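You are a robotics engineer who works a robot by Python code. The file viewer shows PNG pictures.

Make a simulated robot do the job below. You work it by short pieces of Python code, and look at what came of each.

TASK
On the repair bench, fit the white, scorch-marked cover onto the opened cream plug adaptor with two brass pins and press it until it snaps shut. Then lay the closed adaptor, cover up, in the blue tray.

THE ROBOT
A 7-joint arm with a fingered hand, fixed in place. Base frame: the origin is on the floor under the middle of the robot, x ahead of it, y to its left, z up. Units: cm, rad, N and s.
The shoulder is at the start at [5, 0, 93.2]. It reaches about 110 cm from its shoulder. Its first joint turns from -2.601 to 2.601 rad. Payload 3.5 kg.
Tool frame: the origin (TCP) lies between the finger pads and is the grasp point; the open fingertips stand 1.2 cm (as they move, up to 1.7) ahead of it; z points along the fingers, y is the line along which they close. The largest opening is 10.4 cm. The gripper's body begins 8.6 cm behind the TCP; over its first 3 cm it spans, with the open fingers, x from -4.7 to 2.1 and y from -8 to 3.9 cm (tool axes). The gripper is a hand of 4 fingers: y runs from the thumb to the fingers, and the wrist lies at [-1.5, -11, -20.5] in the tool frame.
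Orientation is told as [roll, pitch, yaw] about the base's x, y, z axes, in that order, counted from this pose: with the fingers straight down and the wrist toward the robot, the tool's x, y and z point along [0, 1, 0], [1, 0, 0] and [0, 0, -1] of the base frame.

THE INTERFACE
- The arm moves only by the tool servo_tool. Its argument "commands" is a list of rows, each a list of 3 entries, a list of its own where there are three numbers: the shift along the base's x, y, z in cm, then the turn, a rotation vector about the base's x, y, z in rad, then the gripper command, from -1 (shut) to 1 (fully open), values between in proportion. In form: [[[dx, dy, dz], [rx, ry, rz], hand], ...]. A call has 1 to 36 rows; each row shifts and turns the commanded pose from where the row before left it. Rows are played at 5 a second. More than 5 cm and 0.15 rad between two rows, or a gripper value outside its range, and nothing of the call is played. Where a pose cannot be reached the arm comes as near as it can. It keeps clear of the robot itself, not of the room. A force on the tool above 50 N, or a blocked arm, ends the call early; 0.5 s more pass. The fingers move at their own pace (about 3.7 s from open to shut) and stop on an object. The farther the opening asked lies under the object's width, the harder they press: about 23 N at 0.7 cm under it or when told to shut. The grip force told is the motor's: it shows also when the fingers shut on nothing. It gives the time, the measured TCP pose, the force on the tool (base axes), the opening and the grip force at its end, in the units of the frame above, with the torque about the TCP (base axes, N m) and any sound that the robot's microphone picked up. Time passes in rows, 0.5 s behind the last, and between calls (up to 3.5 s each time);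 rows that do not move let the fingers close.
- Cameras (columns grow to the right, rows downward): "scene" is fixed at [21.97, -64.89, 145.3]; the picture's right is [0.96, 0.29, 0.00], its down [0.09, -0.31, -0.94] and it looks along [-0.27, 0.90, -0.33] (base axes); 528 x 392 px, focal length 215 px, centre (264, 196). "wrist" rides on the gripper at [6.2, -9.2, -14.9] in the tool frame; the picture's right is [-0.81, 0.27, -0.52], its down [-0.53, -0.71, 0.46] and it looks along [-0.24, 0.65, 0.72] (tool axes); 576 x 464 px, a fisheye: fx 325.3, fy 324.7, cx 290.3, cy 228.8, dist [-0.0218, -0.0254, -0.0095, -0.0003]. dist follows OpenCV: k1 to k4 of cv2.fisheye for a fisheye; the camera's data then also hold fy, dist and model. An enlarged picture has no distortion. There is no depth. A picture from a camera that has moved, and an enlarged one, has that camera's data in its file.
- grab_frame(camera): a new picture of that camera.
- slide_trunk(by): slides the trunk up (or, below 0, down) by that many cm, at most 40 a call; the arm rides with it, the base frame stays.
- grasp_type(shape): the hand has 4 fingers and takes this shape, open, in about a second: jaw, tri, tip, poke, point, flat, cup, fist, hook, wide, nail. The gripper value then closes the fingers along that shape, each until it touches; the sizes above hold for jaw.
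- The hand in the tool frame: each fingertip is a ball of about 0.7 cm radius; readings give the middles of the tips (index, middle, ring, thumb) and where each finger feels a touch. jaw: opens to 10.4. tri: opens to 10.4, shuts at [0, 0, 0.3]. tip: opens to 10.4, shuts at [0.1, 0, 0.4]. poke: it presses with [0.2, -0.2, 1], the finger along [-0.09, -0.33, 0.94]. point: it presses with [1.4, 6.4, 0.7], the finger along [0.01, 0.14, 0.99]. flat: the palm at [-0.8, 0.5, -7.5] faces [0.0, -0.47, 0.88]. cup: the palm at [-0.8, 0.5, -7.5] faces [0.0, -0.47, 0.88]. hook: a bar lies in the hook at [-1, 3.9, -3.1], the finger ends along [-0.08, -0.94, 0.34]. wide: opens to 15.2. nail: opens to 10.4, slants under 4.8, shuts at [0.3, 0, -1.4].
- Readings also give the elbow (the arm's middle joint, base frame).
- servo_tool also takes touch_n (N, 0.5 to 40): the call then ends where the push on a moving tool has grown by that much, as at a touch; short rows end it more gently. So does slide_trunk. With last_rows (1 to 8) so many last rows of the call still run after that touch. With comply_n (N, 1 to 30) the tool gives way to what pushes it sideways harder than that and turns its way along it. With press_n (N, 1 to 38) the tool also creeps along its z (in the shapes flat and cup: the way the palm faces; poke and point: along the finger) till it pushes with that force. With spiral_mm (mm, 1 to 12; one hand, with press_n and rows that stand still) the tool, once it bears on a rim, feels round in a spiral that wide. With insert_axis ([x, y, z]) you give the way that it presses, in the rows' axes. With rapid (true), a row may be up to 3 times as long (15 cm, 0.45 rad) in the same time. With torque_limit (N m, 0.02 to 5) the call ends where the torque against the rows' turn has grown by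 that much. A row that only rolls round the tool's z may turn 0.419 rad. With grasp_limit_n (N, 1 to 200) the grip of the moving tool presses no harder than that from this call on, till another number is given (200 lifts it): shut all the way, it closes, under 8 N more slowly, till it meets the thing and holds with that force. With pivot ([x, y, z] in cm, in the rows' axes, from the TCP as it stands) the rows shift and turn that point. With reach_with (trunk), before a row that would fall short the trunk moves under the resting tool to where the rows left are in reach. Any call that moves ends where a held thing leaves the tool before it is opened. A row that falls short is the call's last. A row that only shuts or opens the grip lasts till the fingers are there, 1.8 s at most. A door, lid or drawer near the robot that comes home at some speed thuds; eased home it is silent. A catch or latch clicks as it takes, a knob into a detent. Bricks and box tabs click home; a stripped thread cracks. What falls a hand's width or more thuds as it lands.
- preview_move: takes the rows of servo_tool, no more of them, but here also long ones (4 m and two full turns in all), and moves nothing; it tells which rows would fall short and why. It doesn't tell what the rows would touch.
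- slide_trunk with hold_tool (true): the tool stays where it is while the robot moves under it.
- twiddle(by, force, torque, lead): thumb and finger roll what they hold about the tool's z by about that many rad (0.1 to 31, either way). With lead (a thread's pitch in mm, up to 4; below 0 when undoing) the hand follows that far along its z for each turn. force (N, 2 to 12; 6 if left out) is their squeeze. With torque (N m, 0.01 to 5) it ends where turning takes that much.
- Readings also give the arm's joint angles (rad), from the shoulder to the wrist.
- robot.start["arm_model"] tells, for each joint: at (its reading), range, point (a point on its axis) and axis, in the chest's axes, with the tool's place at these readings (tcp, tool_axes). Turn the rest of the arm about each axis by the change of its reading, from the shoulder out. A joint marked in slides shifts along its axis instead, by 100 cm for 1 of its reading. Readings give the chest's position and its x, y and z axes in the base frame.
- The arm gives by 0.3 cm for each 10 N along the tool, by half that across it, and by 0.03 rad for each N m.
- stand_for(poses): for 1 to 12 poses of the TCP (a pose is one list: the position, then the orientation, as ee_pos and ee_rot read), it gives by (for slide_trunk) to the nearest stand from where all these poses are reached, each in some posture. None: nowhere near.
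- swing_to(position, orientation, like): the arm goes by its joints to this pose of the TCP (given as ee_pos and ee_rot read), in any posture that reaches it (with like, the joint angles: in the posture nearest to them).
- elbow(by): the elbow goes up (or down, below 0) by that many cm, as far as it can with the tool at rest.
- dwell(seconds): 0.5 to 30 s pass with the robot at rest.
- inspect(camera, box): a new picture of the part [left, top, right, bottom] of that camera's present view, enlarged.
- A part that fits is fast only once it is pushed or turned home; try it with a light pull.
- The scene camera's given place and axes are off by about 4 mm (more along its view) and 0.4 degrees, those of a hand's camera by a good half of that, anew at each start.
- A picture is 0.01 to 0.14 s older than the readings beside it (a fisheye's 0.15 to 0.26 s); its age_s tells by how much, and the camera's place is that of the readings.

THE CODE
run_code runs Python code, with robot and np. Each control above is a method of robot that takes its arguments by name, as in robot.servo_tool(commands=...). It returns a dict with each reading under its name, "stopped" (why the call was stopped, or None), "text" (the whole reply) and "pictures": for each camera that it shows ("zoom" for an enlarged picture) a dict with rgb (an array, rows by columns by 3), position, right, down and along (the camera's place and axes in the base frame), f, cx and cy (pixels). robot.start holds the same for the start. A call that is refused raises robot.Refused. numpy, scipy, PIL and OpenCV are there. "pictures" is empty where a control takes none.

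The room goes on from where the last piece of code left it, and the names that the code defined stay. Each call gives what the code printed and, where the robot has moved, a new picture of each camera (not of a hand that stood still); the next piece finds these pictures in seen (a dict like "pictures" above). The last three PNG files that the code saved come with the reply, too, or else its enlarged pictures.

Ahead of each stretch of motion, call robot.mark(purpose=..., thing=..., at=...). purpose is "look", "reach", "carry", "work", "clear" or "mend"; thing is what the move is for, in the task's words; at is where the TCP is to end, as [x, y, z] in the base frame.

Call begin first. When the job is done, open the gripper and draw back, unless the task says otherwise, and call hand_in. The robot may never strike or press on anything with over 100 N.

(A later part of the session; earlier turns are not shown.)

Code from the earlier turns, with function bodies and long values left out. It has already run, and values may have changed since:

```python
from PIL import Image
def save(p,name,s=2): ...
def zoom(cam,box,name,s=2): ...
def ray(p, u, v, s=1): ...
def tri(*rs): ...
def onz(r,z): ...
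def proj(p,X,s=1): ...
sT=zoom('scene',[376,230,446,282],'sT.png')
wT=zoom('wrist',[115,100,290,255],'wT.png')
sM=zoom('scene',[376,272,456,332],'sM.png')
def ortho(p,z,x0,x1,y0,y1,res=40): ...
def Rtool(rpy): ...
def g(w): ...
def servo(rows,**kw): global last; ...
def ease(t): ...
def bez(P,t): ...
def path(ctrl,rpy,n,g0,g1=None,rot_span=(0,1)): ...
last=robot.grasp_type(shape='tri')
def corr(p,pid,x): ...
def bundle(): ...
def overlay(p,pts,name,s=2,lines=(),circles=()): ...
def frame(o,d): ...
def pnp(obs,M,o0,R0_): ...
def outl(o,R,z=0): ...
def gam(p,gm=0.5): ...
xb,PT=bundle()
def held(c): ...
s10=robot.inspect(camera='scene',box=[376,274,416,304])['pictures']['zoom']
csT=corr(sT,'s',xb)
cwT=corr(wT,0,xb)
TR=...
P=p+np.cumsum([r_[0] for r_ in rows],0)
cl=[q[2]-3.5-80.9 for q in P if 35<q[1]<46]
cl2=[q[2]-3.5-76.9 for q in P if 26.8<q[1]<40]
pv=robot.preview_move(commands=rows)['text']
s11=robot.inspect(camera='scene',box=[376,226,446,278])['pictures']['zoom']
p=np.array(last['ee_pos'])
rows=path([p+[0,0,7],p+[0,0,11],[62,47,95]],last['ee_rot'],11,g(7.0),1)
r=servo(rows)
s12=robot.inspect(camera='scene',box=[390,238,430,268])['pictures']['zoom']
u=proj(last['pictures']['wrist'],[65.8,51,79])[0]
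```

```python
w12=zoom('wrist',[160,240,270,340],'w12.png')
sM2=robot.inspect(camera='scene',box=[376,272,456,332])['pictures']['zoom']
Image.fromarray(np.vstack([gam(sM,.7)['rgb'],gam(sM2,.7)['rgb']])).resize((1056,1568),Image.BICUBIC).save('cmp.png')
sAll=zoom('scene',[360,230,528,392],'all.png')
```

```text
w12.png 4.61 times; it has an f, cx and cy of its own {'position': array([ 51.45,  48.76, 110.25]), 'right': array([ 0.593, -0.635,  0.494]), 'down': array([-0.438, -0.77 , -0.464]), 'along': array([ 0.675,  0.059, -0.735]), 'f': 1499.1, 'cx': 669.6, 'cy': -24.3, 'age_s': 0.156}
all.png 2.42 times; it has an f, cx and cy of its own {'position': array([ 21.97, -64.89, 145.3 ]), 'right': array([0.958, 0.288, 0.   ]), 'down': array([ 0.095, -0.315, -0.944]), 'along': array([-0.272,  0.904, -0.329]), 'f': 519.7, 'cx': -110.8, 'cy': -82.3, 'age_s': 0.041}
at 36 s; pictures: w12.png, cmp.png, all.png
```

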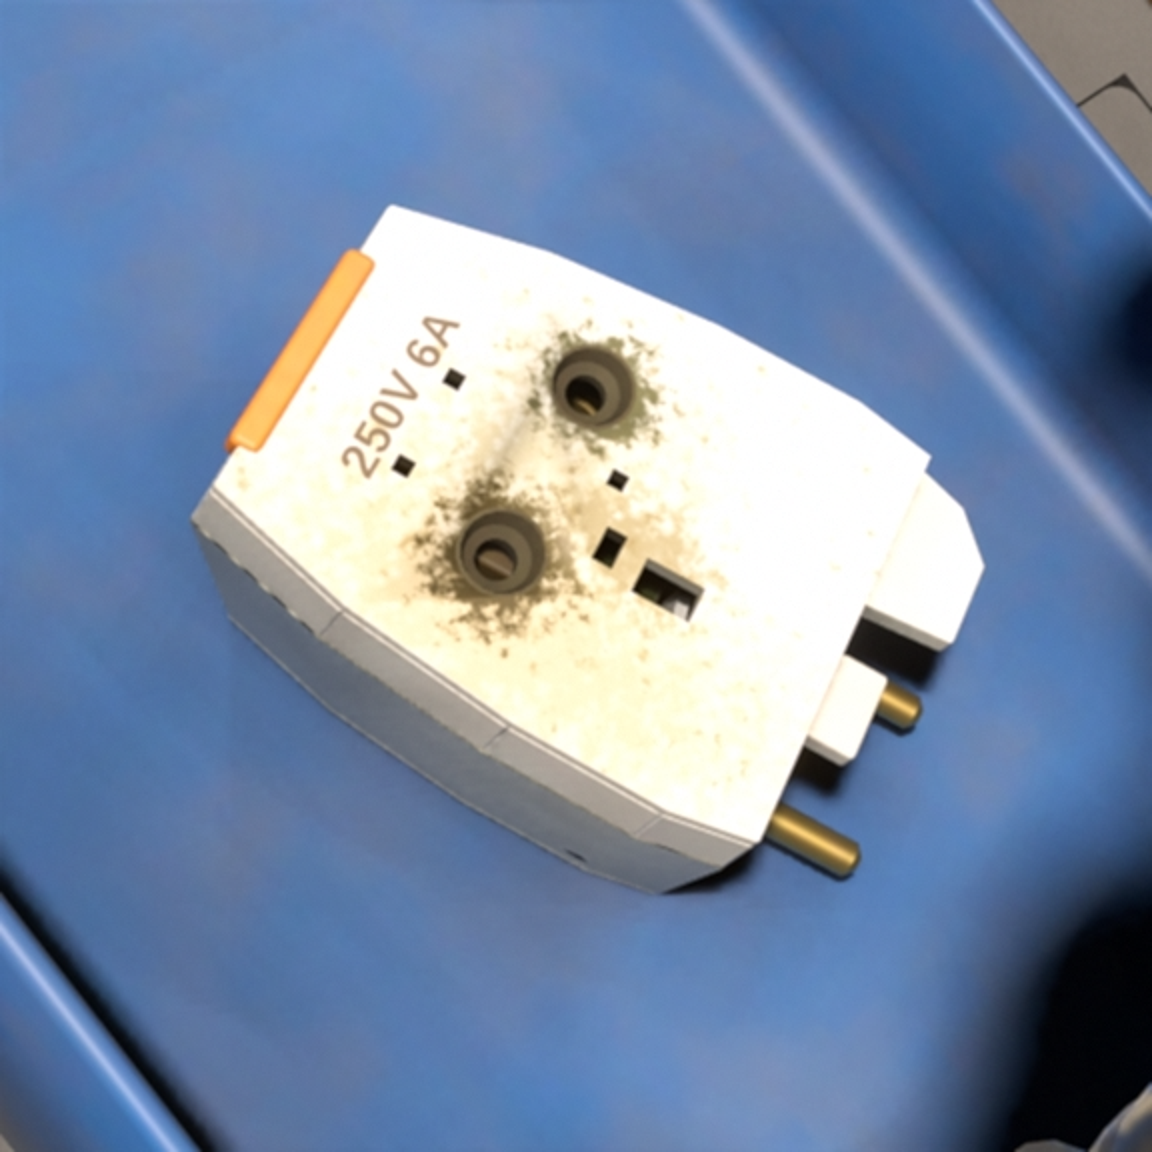

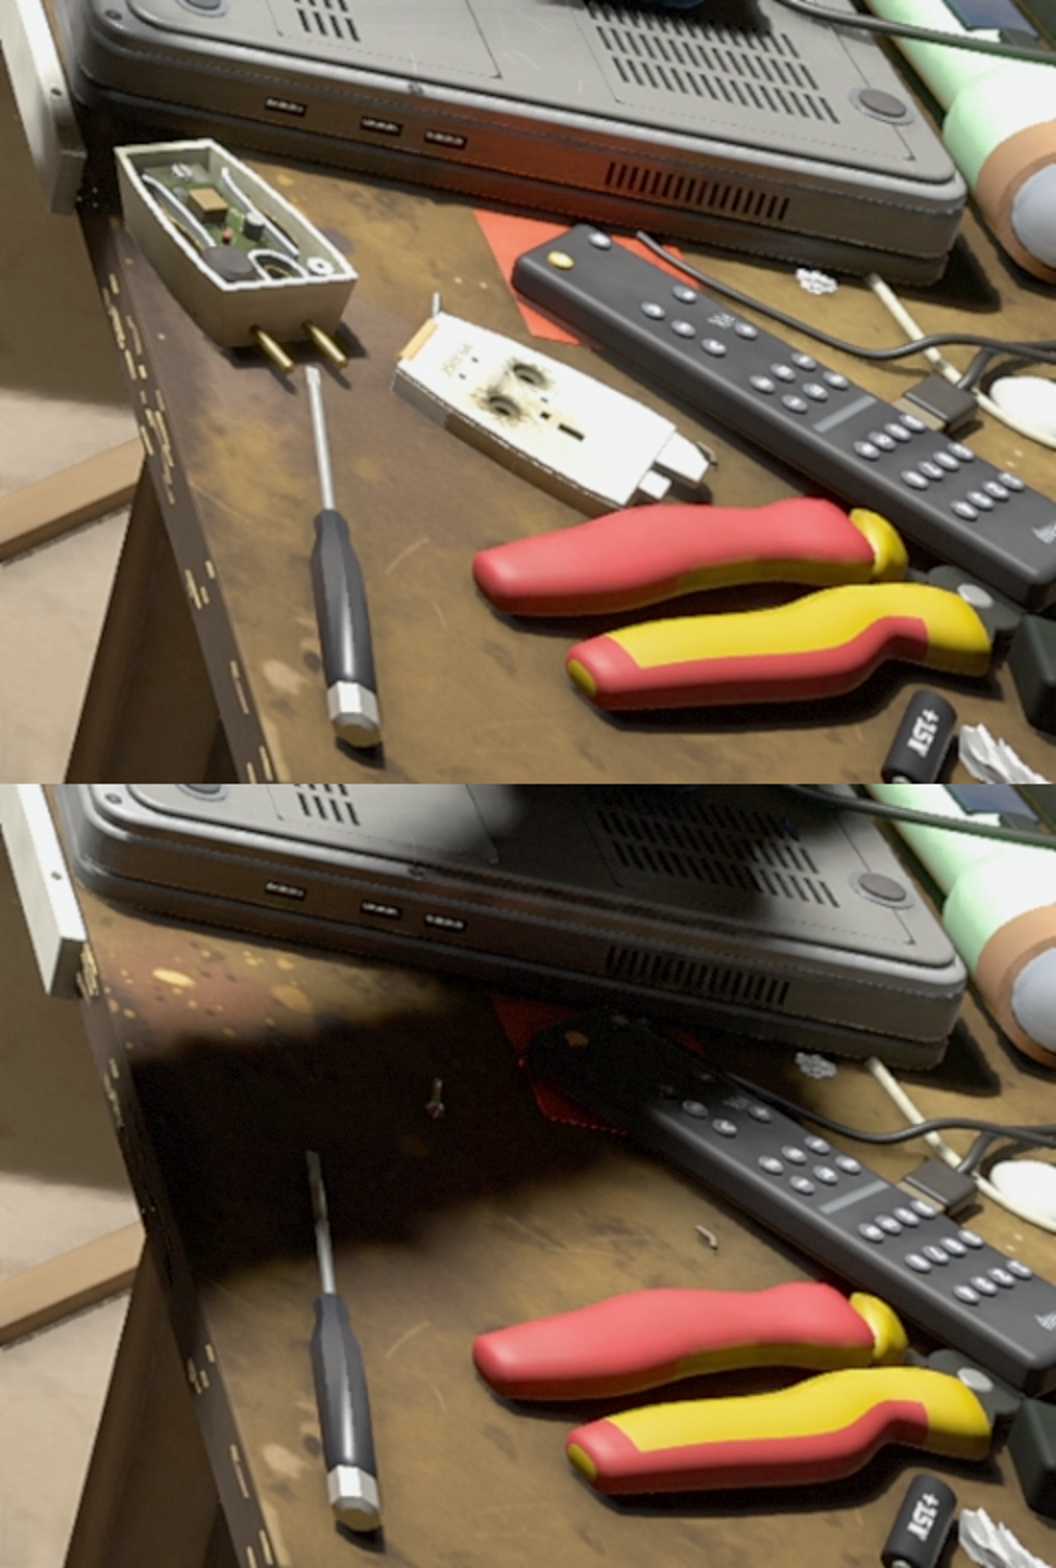

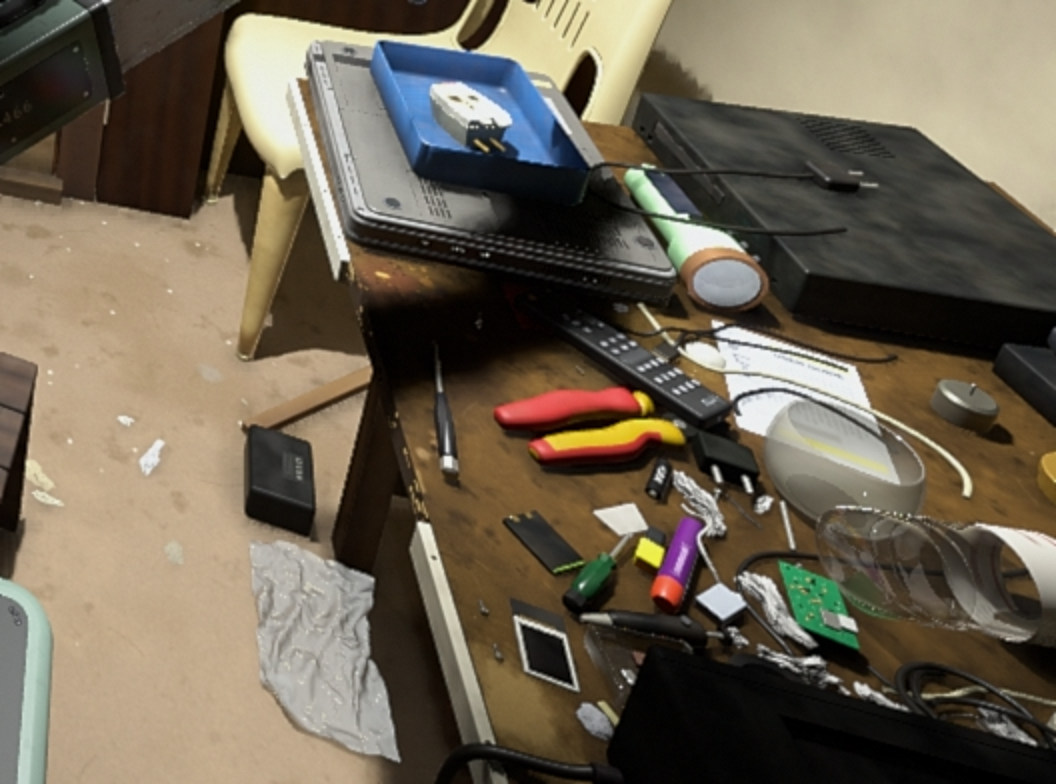

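Request:
hand_in()

```text
Handed in.
```

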